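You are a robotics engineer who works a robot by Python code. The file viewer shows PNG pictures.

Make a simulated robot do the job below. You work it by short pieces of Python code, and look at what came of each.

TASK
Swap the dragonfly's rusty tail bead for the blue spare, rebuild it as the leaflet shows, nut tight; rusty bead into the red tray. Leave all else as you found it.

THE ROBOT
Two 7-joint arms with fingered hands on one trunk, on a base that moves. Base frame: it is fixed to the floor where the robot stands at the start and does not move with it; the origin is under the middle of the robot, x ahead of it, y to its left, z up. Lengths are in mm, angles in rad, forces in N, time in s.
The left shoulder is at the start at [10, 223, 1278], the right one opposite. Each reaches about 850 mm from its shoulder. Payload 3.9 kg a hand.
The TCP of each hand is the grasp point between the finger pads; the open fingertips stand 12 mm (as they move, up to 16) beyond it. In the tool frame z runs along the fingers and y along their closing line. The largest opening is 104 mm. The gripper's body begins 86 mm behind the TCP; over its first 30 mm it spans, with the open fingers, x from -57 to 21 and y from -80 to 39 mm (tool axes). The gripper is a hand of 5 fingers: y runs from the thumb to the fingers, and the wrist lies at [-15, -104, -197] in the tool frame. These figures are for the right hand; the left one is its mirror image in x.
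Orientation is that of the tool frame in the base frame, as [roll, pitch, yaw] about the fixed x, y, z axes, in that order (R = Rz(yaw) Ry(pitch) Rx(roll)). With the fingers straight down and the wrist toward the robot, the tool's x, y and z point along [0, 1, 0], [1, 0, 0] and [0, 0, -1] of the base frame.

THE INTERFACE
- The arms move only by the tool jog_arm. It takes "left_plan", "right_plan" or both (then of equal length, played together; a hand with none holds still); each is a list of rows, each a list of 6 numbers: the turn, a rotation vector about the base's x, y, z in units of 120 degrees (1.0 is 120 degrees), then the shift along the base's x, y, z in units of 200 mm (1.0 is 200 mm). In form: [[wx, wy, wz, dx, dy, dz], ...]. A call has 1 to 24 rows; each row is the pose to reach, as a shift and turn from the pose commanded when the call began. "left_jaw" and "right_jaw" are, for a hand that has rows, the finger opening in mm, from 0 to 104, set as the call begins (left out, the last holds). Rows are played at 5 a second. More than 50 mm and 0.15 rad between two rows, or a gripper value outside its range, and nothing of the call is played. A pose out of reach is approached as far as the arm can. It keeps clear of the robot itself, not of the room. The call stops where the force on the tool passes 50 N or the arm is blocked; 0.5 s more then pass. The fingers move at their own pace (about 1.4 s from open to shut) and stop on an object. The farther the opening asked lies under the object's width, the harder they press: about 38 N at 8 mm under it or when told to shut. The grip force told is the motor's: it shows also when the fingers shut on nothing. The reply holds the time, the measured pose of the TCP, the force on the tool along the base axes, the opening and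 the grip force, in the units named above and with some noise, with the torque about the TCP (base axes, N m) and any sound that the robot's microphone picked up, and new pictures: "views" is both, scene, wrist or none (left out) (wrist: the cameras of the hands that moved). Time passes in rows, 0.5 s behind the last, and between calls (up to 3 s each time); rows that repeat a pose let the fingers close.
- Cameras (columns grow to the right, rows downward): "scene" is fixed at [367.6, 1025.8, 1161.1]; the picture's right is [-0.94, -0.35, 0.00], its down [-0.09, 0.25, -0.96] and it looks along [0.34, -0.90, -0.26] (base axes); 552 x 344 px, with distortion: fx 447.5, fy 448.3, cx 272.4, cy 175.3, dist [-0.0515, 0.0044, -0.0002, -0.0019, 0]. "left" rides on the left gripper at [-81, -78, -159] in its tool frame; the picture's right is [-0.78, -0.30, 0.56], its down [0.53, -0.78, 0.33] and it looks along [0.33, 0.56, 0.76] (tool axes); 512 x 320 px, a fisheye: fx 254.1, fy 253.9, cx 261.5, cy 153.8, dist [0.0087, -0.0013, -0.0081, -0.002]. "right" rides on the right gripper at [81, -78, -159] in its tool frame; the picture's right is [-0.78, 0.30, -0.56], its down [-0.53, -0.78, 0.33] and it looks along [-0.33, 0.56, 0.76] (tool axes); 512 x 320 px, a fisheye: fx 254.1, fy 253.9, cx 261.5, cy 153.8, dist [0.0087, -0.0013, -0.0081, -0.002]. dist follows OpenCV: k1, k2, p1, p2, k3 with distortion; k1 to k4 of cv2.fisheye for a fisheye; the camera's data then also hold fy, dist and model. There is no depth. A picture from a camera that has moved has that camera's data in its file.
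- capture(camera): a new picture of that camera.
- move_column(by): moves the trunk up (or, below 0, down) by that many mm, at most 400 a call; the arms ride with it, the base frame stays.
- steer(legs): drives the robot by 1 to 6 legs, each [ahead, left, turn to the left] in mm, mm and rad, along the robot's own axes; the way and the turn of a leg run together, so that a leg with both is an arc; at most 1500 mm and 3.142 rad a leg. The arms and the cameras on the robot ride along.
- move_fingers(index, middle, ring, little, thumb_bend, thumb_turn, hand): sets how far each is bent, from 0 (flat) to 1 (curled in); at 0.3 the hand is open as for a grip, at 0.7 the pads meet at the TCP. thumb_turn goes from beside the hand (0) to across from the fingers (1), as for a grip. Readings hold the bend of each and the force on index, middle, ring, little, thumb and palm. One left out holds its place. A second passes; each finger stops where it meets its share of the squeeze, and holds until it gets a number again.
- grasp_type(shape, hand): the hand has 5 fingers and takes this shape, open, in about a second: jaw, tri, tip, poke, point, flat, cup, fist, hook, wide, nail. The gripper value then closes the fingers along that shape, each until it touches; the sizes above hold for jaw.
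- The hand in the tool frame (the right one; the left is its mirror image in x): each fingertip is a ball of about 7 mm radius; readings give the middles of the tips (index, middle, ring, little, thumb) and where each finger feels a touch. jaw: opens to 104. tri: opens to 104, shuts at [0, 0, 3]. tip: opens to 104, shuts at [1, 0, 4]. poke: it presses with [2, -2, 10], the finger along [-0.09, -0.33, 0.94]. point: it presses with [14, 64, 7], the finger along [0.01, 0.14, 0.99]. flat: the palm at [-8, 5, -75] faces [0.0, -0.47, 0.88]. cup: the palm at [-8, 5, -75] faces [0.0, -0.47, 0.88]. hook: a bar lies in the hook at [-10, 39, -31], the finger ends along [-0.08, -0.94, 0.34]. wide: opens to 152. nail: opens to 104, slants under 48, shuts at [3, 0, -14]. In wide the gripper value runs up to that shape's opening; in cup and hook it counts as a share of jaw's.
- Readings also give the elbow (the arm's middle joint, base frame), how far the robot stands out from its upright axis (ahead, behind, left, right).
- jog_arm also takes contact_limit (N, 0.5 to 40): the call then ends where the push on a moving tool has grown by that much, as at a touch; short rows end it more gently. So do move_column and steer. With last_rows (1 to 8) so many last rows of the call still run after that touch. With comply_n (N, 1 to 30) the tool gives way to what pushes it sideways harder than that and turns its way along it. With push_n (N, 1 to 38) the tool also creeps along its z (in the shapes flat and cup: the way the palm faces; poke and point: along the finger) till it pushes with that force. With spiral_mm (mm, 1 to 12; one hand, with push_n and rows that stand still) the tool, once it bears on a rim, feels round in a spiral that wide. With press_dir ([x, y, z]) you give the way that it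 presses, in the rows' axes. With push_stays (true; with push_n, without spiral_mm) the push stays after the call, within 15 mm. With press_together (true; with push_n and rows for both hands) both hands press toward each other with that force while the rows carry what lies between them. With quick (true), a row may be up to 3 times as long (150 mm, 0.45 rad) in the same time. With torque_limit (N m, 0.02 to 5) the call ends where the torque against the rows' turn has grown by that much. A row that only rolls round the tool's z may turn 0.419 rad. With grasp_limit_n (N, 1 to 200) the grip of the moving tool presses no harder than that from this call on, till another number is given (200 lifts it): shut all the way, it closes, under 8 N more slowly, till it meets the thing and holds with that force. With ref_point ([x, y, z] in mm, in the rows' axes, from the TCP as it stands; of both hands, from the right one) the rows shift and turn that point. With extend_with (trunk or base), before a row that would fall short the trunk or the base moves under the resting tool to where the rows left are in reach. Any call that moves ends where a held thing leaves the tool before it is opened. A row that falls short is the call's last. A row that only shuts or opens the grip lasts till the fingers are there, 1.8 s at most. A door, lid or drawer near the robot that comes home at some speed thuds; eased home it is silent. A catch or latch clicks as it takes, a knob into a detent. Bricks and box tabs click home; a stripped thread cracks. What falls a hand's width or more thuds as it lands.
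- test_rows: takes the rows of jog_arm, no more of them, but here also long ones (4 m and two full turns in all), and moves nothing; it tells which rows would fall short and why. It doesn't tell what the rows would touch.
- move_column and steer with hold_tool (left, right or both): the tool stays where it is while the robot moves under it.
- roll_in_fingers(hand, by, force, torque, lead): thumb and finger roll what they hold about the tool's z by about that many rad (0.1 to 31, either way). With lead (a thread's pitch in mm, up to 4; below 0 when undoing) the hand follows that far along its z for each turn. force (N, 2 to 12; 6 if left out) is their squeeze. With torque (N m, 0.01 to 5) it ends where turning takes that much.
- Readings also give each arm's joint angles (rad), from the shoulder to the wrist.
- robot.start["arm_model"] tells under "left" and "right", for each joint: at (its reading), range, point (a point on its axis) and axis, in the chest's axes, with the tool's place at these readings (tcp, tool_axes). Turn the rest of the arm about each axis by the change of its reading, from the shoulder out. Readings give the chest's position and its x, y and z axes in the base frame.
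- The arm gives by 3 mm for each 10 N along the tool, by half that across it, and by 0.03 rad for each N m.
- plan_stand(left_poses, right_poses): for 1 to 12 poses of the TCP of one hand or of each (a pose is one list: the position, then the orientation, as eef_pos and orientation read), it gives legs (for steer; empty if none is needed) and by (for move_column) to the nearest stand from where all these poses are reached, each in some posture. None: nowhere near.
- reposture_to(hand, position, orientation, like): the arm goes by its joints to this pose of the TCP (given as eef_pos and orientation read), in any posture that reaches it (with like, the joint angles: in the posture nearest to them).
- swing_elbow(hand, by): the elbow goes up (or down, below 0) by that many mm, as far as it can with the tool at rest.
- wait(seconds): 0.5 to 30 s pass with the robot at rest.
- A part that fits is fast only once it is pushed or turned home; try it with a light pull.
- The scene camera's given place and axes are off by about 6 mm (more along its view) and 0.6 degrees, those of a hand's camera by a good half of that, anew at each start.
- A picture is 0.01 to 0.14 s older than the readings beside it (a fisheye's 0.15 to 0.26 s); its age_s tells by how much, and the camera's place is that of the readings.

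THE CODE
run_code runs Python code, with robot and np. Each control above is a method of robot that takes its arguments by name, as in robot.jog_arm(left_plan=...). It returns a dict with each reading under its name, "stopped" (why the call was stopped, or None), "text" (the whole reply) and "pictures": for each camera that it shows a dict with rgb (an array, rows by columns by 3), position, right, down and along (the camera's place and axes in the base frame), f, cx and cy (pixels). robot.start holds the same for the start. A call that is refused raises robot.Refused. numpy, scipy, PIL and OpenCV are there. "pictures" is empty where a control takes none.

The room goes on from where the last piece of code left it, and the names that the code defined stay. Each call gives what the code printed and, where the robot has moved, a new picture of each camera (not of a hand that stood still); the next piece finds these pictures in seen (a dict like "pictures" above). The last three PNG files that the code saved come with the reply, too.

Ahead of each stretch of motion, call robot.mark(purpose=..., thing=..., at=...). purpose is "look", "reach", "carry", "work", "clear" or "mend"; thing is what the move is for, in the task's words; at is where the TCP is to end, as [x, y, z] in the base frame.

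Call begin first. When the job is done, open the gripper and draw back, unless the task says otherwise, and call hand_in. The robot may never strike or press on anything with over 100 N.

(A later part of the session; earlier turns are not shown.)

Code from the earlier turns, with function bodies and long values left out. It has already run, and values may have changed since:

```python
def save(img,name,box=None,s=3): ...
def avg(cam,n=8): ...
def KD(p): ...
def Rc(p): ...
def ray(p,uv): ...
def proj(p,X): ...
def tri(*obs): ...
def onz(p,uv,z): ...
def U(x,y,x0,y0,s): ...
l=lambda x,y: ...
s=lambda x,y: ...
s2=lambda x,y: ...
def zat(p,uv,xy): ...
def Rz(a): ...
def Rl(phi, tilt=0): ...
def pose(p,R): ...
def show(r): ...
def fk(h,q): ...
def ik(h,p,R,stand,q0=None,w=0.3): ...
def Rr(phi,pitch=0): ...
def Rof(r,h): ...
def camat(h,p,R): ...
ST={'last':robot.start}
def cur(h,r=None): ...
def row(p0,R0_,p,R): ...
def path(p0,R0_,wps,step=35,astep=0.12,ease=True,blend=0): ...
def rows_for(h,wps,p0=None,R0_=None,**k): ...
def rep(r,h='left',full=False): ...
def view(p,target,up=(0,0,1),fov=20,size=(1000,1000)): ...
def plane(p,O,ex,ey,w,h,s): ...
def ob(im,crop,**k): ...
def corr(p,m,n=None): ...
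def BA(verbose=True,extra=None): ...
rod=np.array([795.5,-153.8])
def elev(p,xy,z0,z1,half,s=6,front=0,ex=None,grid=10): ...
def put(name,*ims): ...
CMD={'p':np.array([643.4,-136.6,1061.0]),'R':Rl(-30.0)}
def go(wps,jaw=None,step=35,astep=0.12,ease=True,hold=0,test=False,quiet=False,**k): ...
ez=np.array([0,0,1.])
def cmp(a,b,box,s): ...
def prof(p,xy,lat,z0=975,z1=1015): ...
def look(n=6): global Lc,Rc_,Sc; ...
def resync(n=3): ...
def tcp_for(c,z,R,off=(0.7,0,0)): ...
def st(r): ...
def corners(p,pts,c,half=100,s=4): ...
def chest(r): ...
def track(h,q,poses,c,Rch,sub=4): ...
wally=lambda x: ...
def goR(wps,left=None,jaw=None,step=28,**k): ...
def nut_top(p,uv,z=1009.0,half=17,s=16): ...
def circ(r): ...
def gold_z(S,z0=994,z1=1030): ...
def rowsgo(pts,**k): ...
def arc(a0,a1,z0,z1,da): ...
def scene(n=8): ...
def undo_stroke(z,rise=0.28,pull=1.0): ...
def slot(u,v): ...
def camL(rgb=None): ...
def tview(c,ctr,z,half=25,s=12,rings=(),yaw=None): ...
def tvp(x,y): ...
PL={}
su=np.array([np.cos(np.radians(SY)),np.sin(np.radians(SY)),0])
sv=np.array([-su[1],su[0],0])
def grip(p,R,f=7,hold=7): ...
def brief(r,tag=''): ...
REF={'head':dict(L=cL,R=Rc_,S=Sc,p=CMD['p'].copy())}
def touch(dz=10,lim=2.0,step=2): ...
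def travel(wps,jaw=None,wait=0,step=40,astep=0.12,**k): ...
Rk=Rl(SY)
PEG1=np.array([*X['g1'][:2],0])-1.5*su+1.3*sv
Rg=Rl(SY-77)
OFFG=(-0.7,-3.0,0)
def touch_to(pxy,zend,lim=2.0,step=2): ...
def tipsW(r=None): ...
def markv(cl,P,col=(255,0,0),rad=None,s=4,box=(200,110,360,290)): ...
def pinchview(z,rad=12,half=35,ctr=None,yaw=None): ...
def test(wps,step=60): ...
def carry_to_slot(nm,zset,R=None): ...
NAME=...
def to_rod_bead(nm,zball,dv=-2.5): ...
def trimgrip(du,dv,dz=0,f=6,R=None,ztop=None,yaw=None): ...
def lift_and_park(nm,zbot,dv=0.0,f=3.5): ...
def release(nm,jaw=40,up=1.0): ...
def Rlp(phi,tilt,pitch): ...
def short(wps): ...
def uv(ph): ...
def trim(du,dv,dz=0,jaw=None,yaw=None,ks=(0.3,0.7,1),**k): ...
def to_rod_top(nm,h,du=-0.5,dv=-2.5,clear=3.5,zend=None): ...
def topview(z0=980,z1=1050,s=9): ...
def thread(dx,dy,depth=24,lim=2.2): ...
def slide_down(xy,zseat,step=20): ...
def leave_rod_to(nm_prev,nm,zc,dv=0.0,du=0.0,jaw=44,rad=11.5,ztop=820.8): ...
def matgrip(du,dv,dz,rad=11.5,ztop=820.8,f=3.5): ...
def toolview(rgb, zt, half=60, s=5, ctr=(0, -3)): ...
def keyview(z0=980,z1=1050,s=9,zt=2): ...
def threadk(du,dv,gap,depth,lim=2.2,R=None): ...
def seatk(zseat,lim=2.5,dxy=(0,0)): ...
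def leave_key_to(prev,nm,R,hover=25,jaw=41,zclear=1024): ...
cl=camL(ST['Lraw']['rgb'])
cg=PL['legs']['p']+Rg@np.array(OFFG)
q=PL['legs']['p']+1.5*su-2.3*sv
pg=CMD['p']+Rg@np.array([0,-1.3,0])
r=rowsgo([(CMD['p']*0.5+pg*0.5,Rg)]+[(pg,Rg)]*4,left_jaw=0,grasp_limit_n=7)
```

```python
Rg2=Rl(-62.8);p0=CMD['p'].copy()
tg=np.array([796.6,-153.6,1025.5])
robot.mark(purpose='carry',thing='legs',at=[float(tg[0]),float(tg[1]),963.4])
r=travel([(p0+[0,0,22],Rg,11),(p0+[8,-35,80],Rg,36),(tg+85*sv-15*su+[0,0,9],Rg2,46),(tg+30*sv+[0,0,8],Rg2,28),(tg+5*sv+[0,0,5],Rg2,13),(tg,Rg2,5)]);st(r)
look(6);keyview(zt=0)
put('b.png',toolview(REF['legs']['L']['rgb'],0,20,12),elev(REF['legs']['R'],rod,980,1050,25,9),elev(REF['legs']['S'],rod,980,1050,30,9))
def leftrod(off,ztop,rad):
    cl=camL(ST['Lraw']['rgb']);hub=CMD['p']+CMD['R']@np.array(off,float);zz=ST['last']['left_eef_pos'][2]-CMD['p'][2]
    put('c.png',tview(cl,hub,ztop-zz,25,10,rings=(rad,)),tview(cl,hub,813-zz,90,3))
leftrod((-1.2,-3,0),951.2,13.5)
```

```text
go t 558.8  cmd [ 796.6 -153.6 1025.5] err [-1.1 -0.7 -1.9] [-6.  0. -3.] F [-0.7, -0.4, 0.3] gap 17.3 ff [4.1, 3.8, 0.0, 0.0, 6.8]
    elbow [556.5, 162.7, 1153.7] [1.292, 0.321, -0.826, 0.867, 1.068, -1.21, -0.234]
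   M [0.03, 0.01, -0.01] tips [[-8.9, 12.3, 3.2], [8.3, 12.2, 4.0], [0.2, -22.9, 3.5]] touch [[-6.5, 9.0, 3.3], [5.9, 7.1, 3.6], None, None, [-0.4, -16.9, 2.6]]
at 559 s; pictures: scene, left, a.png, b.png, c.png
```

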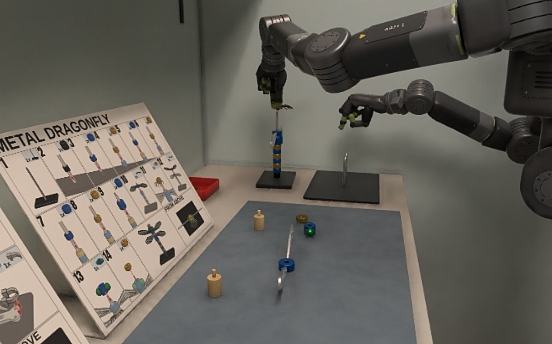

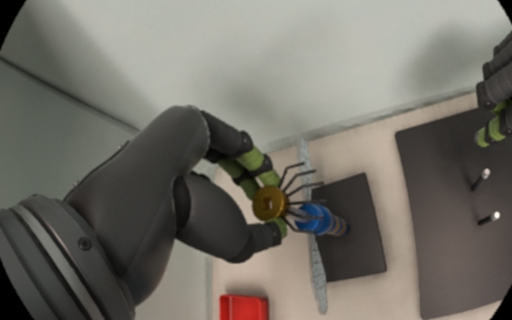

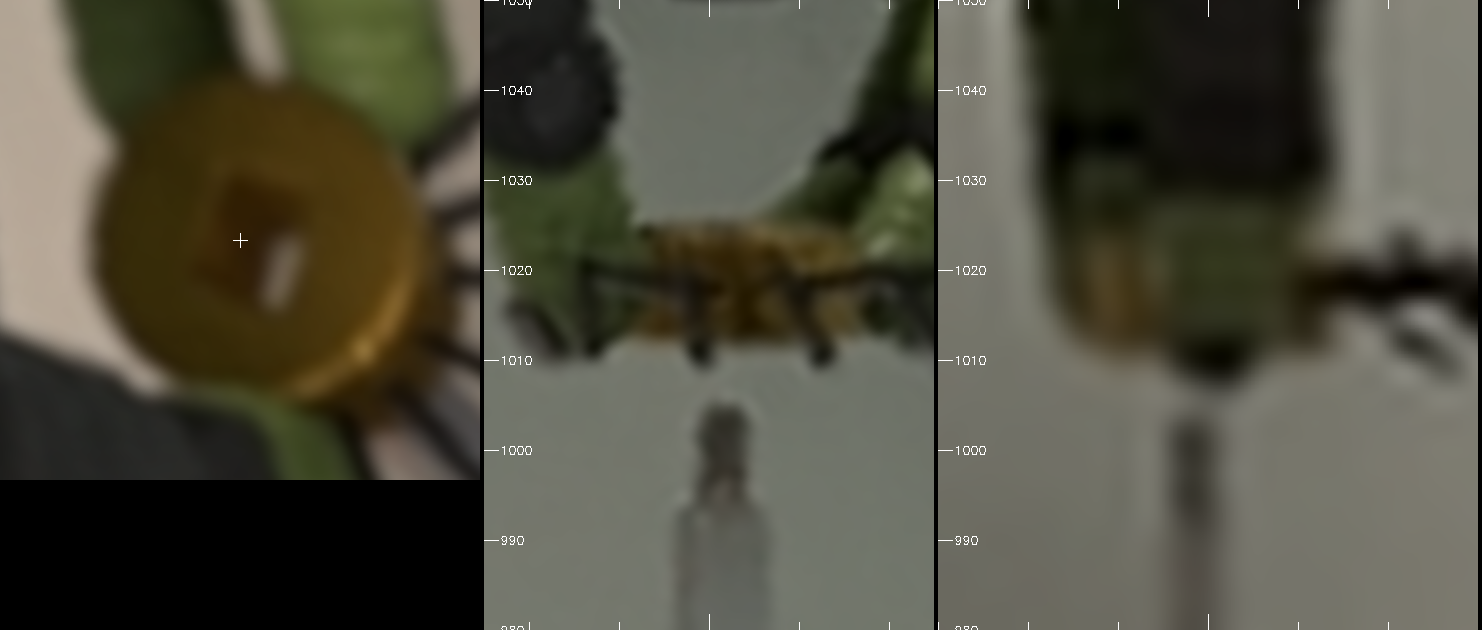

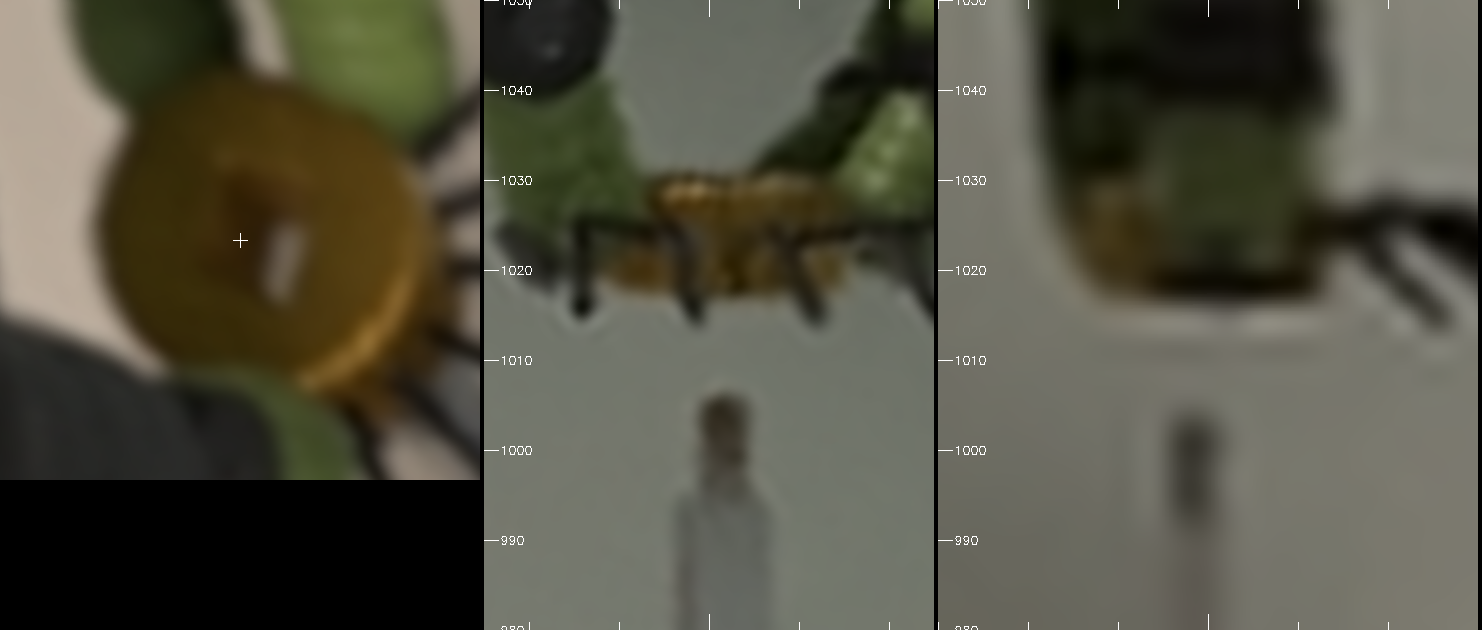

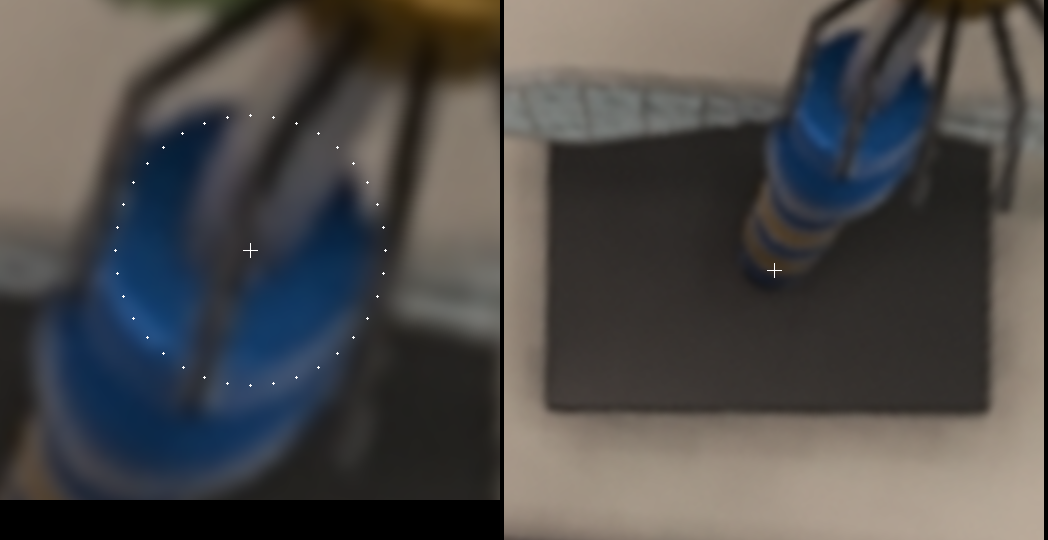

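```python
r=threadk(0.3,1.0,6,28)
```

```text
thread t 560.7 stopped in row 7 (left hand): the force on the tool changed by as much as was asked; the commanded pose now lies on the row's line, as far along as the tool got cmd [ 796.7 -152.6 1018. ] err [0. 0. 0.] [0. 0. 0.] F [-0.9, 1.0, 1.5] gap 17.5 ff [4.2, 3.9, 0.0, 0.0, 7.4]
   M [-0.01, -0.03, -0.01] tips [[-8.9, 12.3, 3.2], [8.3, 12.2, 4.0], [0.2, -22.9, 3.5]] touch [[-7.3, 7.9, 4.3], [5.9, 6.7, 4.2], None, None, [-0.1, -18.0, 2.7]]
at 561 s; pictures: scene, left, a.png
```

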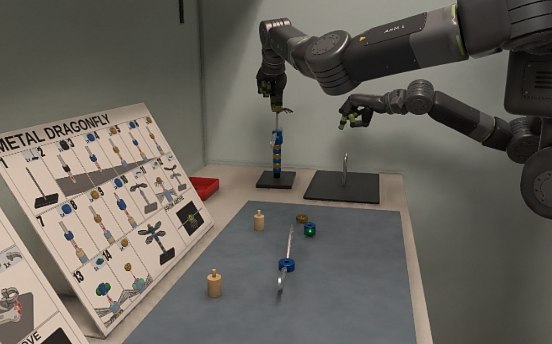

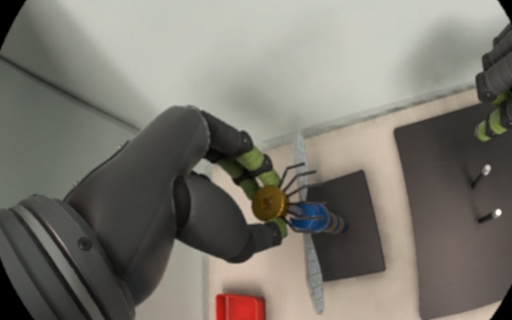

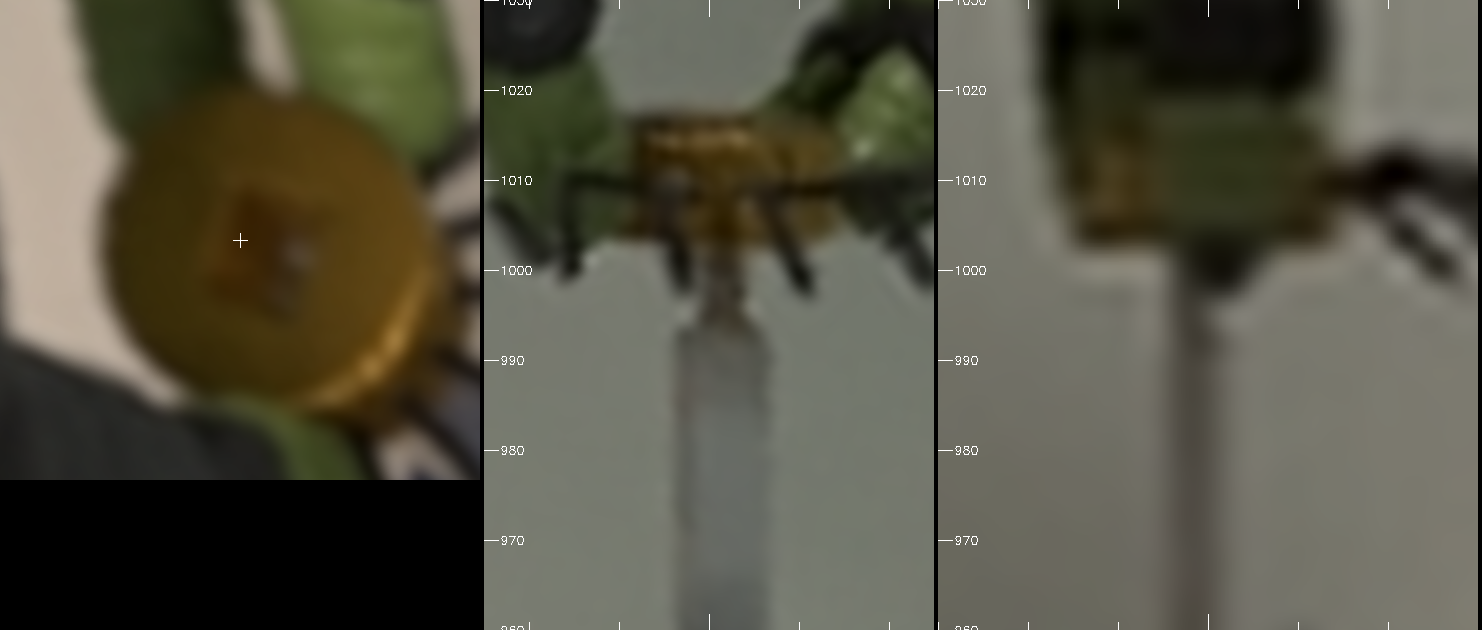

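```python
p0=CMD['p'].copy();R=CMD['R'].copy();pg=p0+1.5*su-0.3*sv
pts=[(p0+0.6*(pg-p0)+0.8*ez,R),(pg+0.6*ez,R),(pg-0.5*ez,R)]+[(pg-z*ez,R) for z in np.arange(2,21,2.2)]
r=rowsgo(pts,contact_limit=2.2)
if r['stopped']:
    CMD['p']=np.array([pg[0],pg[1],r['left_eef_pos'][2]+1.5]);CMD['R']=R
brief(r,'thread');st(r);look(6);keyview(960,1030,zt=0)
```

```text
thread t 562.4 stopped in row 6 (left hand): the force on the tool changed by as much as was asked; the commanded pose now lies on the row's line, as far along as the tool got cmd [ 798.2 -152.5 1014.3] err [0. 0. 0.] [0. 0. 0.] F [1.7, -1.2, -0.5] gap 17.0 ff [4.4, 4.4, 0.0, 0.0, 6.7]
   M [-0.01, -0.03, 0.01] tips [[-8.9, 12.3, 3.2], [8.3, 12.2, 4.0], [-1.4, -22.6, 3.4]] touch [[-7.2, 9.2, 3.8], [5.3, 8.1, 4.0], None, None, [-1.2, -16.6, 2.6]]
at 562 s; pictures: scene, a.png
```

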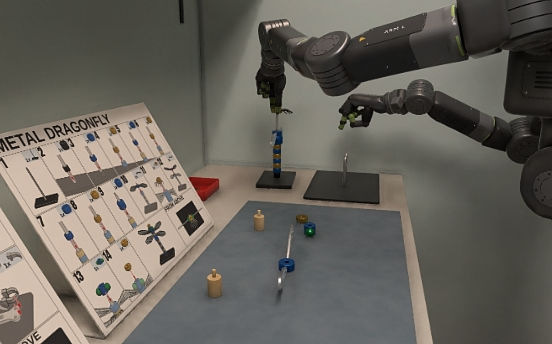

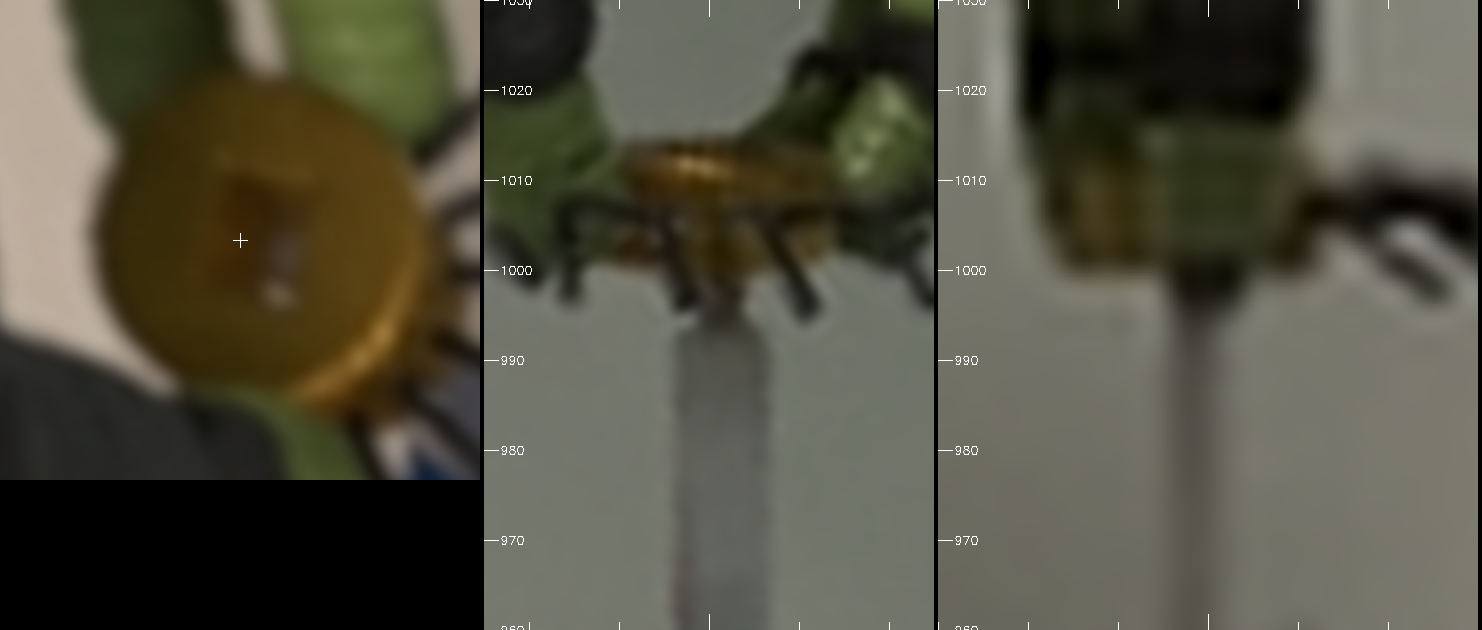

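```python
r=threadk(-0.4,0,3,18,lim=2.6)
```

```text
thread t 564.4 stopped in row 7 (left hand): the force on the tool changed by as much as was asked; the commanded pose now lies on the row's line, as far along as the tool got cmd [ 797.8 -152.6 1005.8] err [0. 0. 0.] [0. 0. 0.] F [1.4, -0.4, 0.9] gap 16.8 ff [3.9, 4.5, 0.0, 0.1, 6.9]
   M [0.02, -0.01, 0.01] tips [[-8.9, 12.3, 3.2], [8.3, 12.2, 4.0], [0.2, -22.8, 2.7]] touch [[-6.6, 8.7, 4.3], [6.3, 8.7, 3.8], None, None, [0.1, -17.0, 2.6]]
at 564 s; pictures: scene, left, a.png
```

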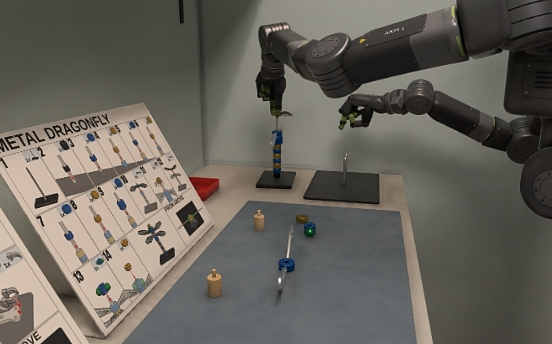

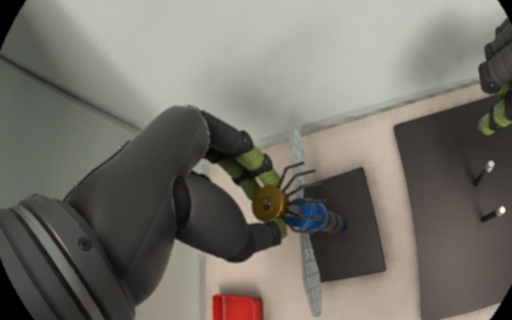

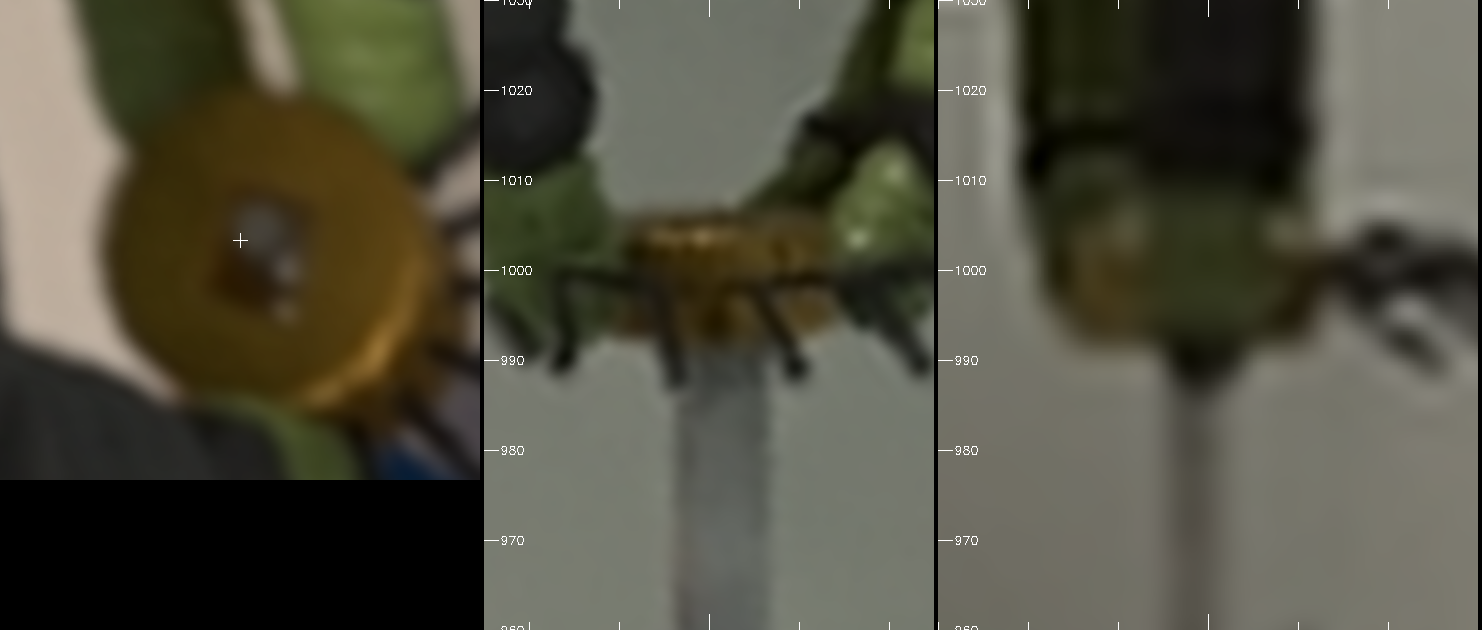

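```python
cl=camL(ST['Lraw']['rgb']);hub=CMD['p']+CMD['R']@np.array([-1.5,-3.5,0])
put('a.png',tview(cl,hub-20*su,CMD['p'][2]-14,45,9),tview(cl,hub,813,90,4.5))
put('b.png',tview(cl,hub,CMD['p'][2]+0,14,28),tview(cl,hub,952,20,19.6,rings=(13.5,)))
```

```text
at 564 s; pictures: a.png, b.png
```

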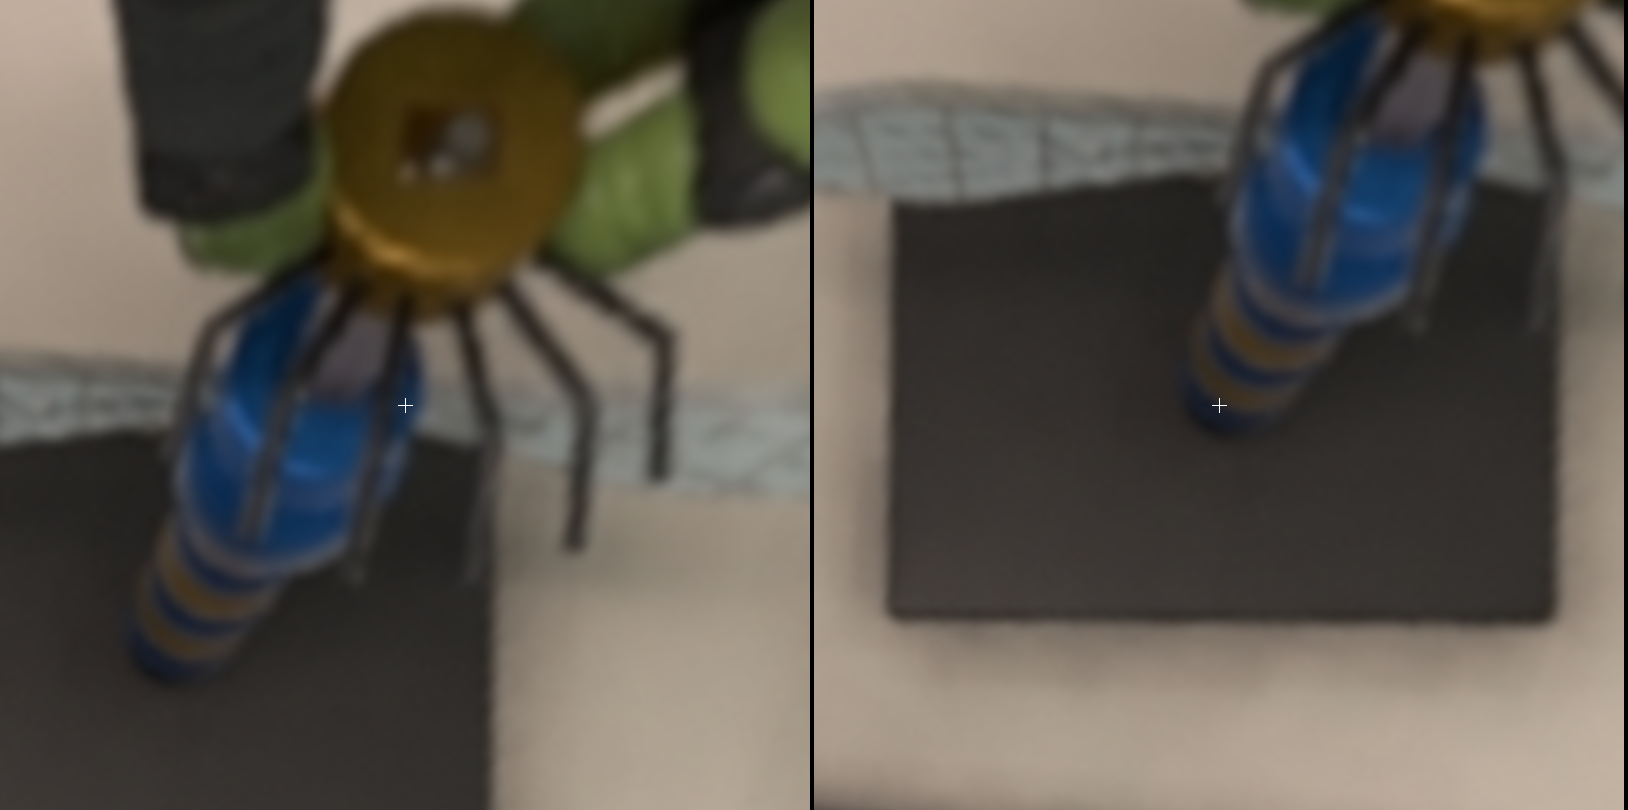

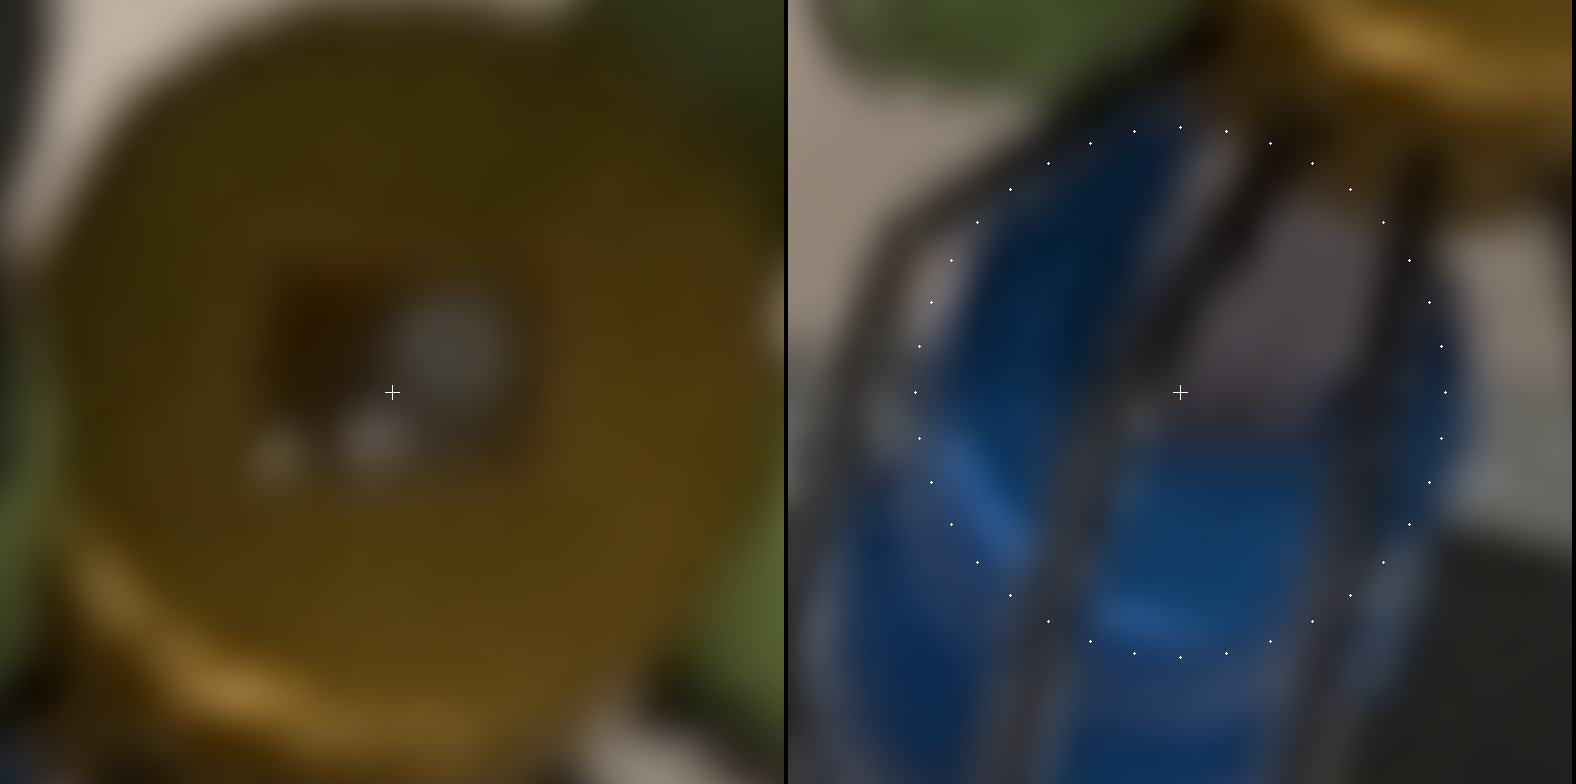

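```python
p0=CMD['p'].copy();R=Rl(-62.0);pg=p0-1.2*sv
pts=[(p0+0.6*(pg-p0)+0.3*ez,R),(pg-0.3*ez,R)]+[(pg-z*ez,R) for z in np.arange(1.5,12,1.8)]
r=rowsgo(pts,contact_limit=3.2)
if r['stopped']:
    CMD['p']=np.array([pg[0],pg[1],r['left_eef_pos'][2]+1.5]);CMD['R']=R
brief(r,'thread');st(r);look(6);keyview(960,1030,zt=0)
```

```text
thread t 565.9 stopped in row 5 (left hand): the force on the tool changed by as much as was asked; the commanded pose now lies on the row's line, as far along as the tool got cmd [ 798.1 -153.8 1007.2] err [0. 0. 0.] [0. 0. 0.] F [0.5, 0.6, 0.4] gap 15.7 ff [4.4, 4.1, 0.1, 0.0, 7.1]
   M [0.0, 0.0, -0.03] tips [[-8.9, 12.3, 3.2], [8.3, 12.2, 4.0], [-0.6, -23.4, 3.2]] touch [[-6.9, 9.0, 4.5], [6.8, 7.6, 3.6], None, None, [0.5, -17.2, 2.9]]
at 566 s; pictures: scene, a.png
```

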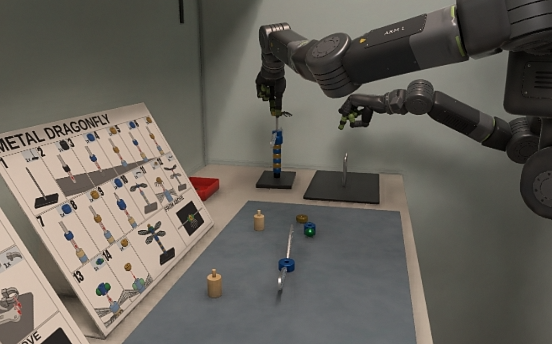

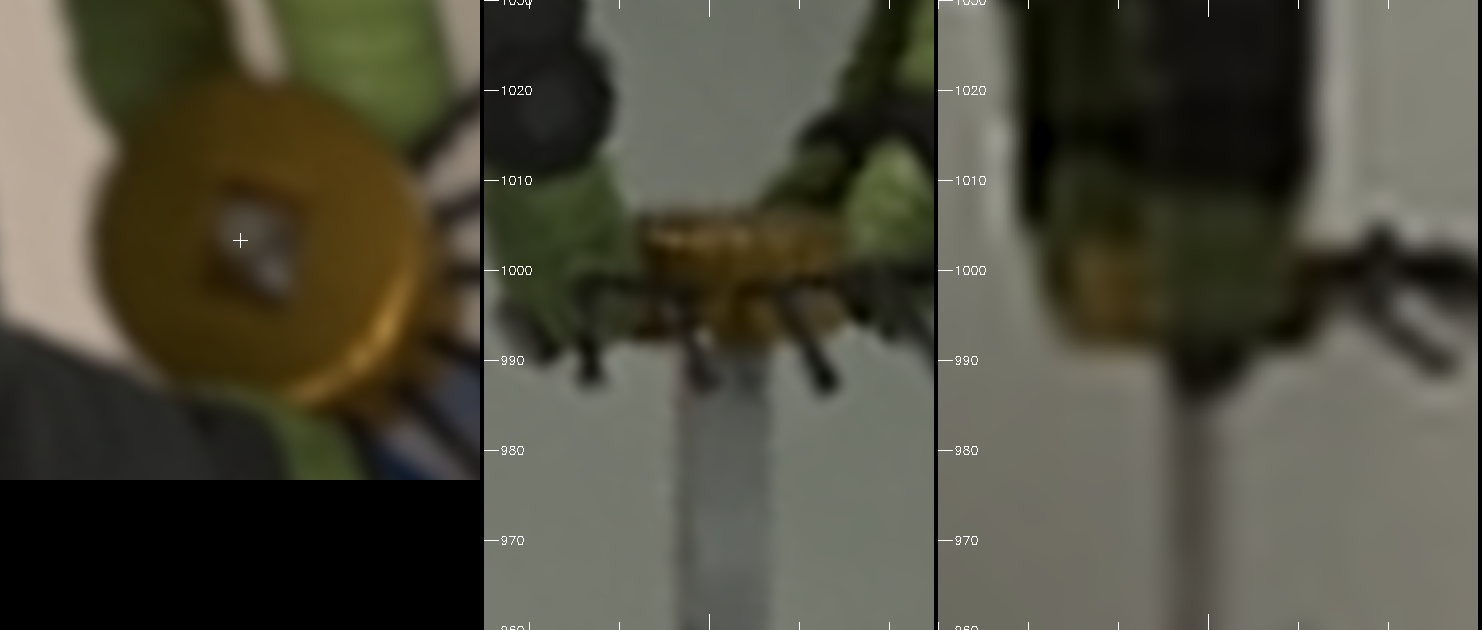

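```python
r=robot.wait(seconds=1.0);ST['last']=r;print(r['left_mean force'],r['left_moment'],r['left_eef_pos'])
look(12)
cl=camL(ST['Lraw']['rgb']);hub=CMD['p']+CMD['R']@np.array([-1.0,-3.2,0])
def enh(a,g=2.5): return np.clip((a.astype(float)-a.min())*g,0,255).astype(np.uint8)
put('b.png',enh(tview(cl,hub,CMD['p'][2]-1.0,14,28)),tview(cl,hub,952,20,19.6,rings=(13.5,)))
put('a.png',enh(elev(Rc_,rod,975,1020,25,14),2),enh(elev(Sc,rod,975,1020,25,14),2))
```

```text
[1.78, 0.05, -0.41] [-0.03, -0.02, -0.02] [796.8, -154.0, 1005.7]
at 567 s; pictures: scene, b.png, a.png
```

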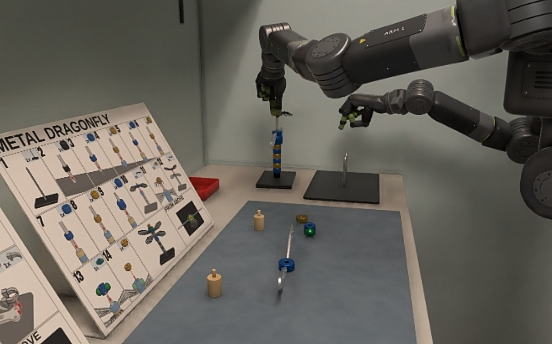

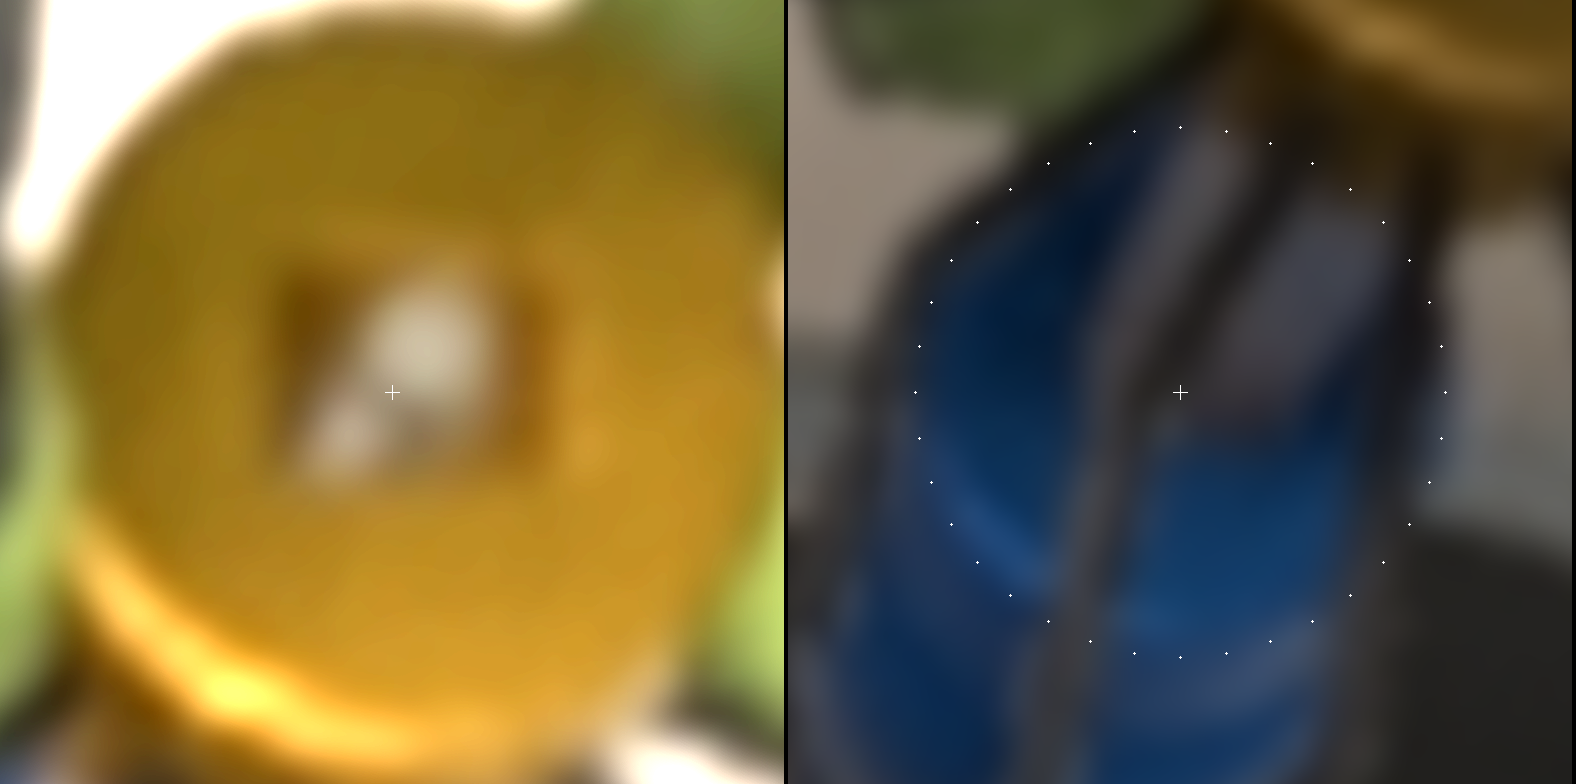

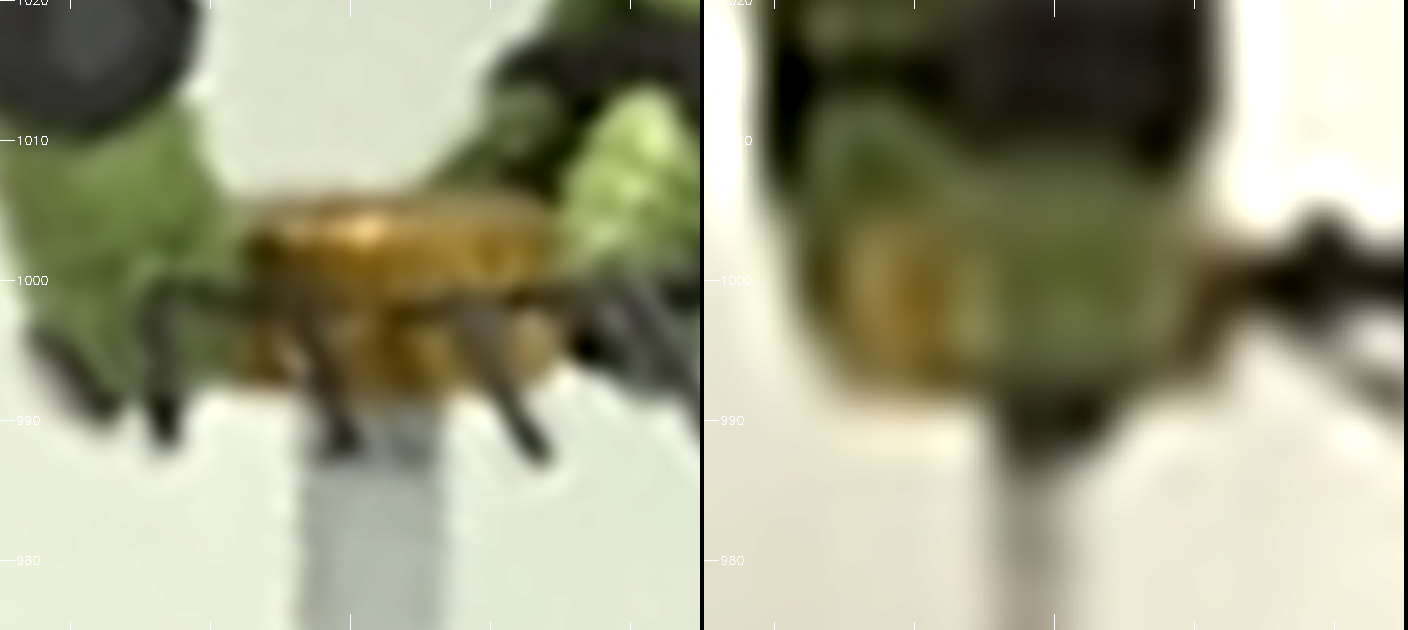

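```python
p0=CMD['p'].copy();R=Rl(-62.3);pg=p0+1.0*su+0.3*sv;pg[2]=1006.5
pts=[(p0+0.6*(pg-p0)+0.3*ez,R),(pg,R),(pg-0.6*ez,R)]+[(pg-z*ez,R) for z in np.arange(2,13,1.8)]
r=rowsgo(pts,contact_limit=4.0)
if r['stopped']:
    CMD['p']=np.array([pg[0],pg[1],r['left_eef_pos'][2]+1.0]);CMD['R']=R
brief(r,'thread');st(r);look(6);keyview(960,1030,zt=0)
```

```text
thread t 569.2  cmd [ 799.  -153.2  993.7] err [-1.4 -1.6 -2.6] [-7.  3.  4.] F [-0.2, -0.9, 0.1] gap 16.9 ff [4.7, 4.8, 0.1, 0.0, 6.9]
   M [-0.02, -0.03, -0.01] tips [[-8.9, 12.3, 3.2], [8.3, 12.2, 4.0], [-0.1, -22.6, 3.5]] touch [[-7.8, 8.9, 3.7], [5.8, 7.5, 3.6], None, None, [-0.3, -17.1, 2.8]]
at 569 s; pictures: scene, left, a.png
```

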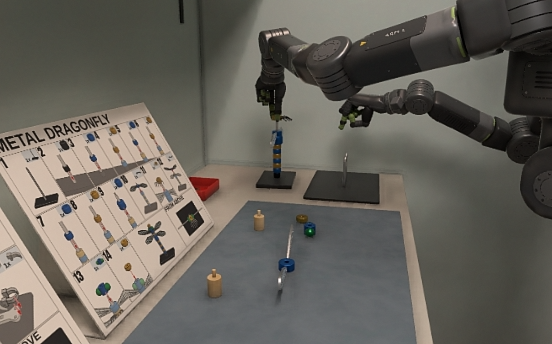

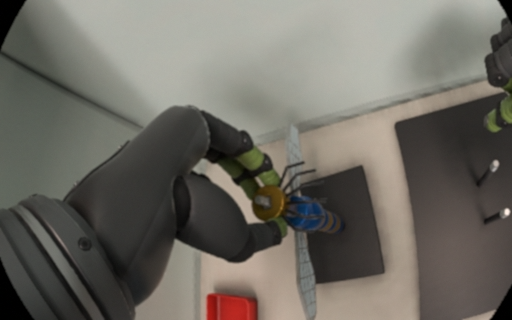

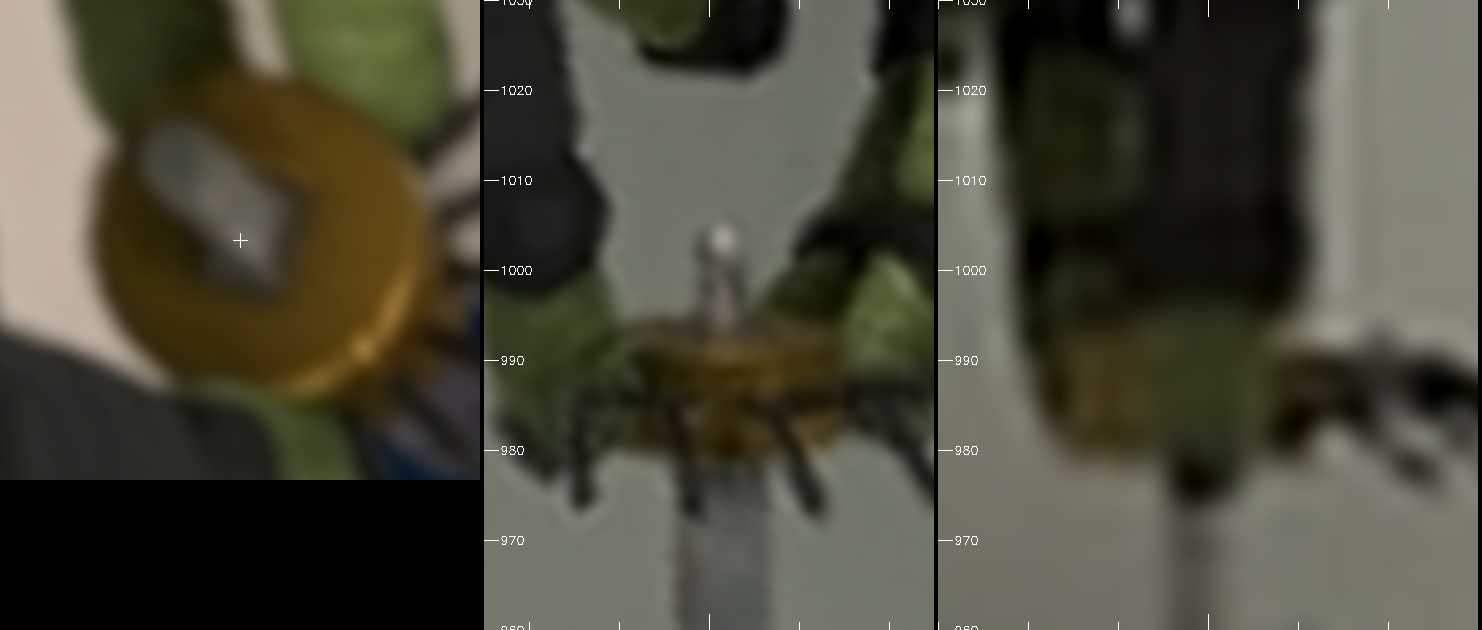

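```python
r=seatk(963.2)
```

```text
seat t 571.8 stopped in row 10 (left hand): the force on the tool changed by as much as was asked; the commanded pose now lies on the row's line, as far along as the tool got cmd [ 799.  -153.2  963.7] err [0. 0. 0.] [0. 0. 0.] F [2.0, -0.3, 0.7] gap 13.4 ff [5.8, 4.3, 0.1, 0.0, 5.4]
   M [-0.05, -0.02, 0.02] tips [[-9.0, 11.0, 3.8], [8.3, 10.2, 4.7], [1.0, -18.5, 2.9]] touch [[-7.3, 10.4, 6.5], [4.9, 9.6, 10.4], None, None, [-0.3, -15.4, 3.4]]
at 572 s; pictures: scene, left, a.png
```

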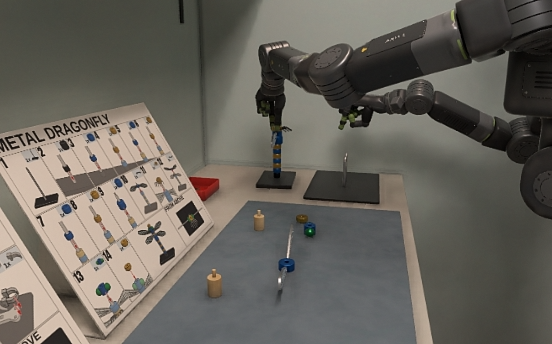

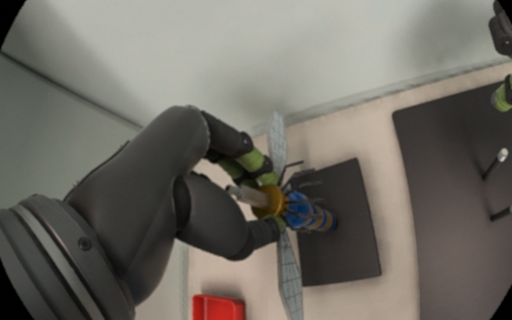

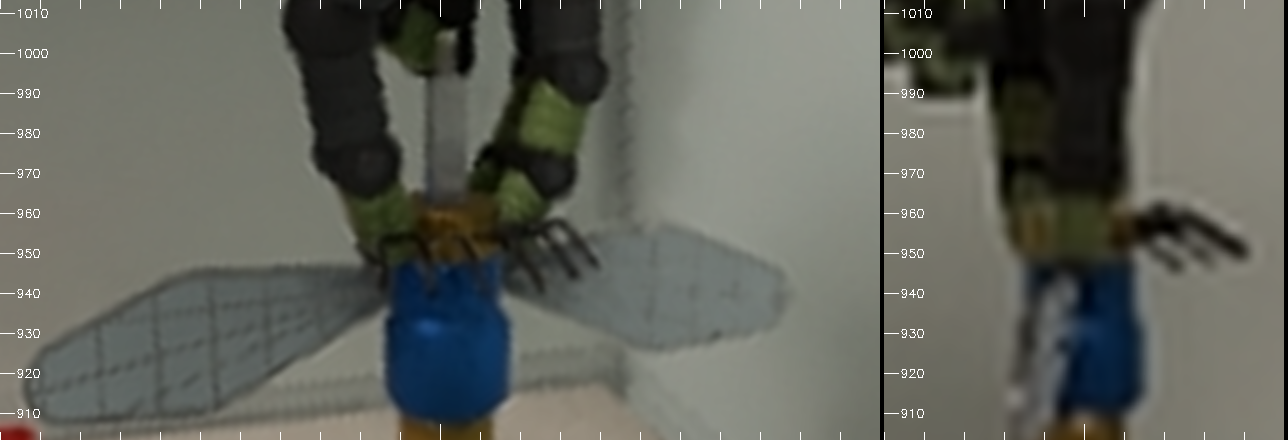

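```python
r=leave_key_to('legs','uw',Rk,hover=22)
cl=camL(ST['Lraw']['rgb']);cg=PL['uw']['p']+Rk@np.array([0,-3.3,0])
put('a.png',tview(cl,cg,820.8,70,5,rings=(13.5,)),elev(Rc_,rod,880,1020,110,4))
put('b.png',toolview(REF['uw']['L']['rgb'],0,70,5))
print(REF['uw']['p'])
```

```text
open t 574.0  cmd [ 799.  -153.2  963.7] err [-0.8 -0.2 -2.9] [-6.  2.  7.] F [0.4, 1.0, 0.8] gap 37.3 ff [0.4, 0.1, 0.1, 0.0, 1.4]
go t 578.8  cmd [588.7 368.4 842.9] err [-1.4 -0.4 -3.3] [ -4. -10.  -1.] F [0.0, -0.1, 0.3] gap 40.4 ff [0.0, 0.1, 0.0, 0.0, 0.0]
    elbow [405.9, 519.5, 1285.4] [0.161, 1.791, -1.161, 2.189, 0.099, -0.843, 2.213]
[ 797.7 -152.6 1035. ]
at 579 s; pictures: scene, left, a.png, b.png
```

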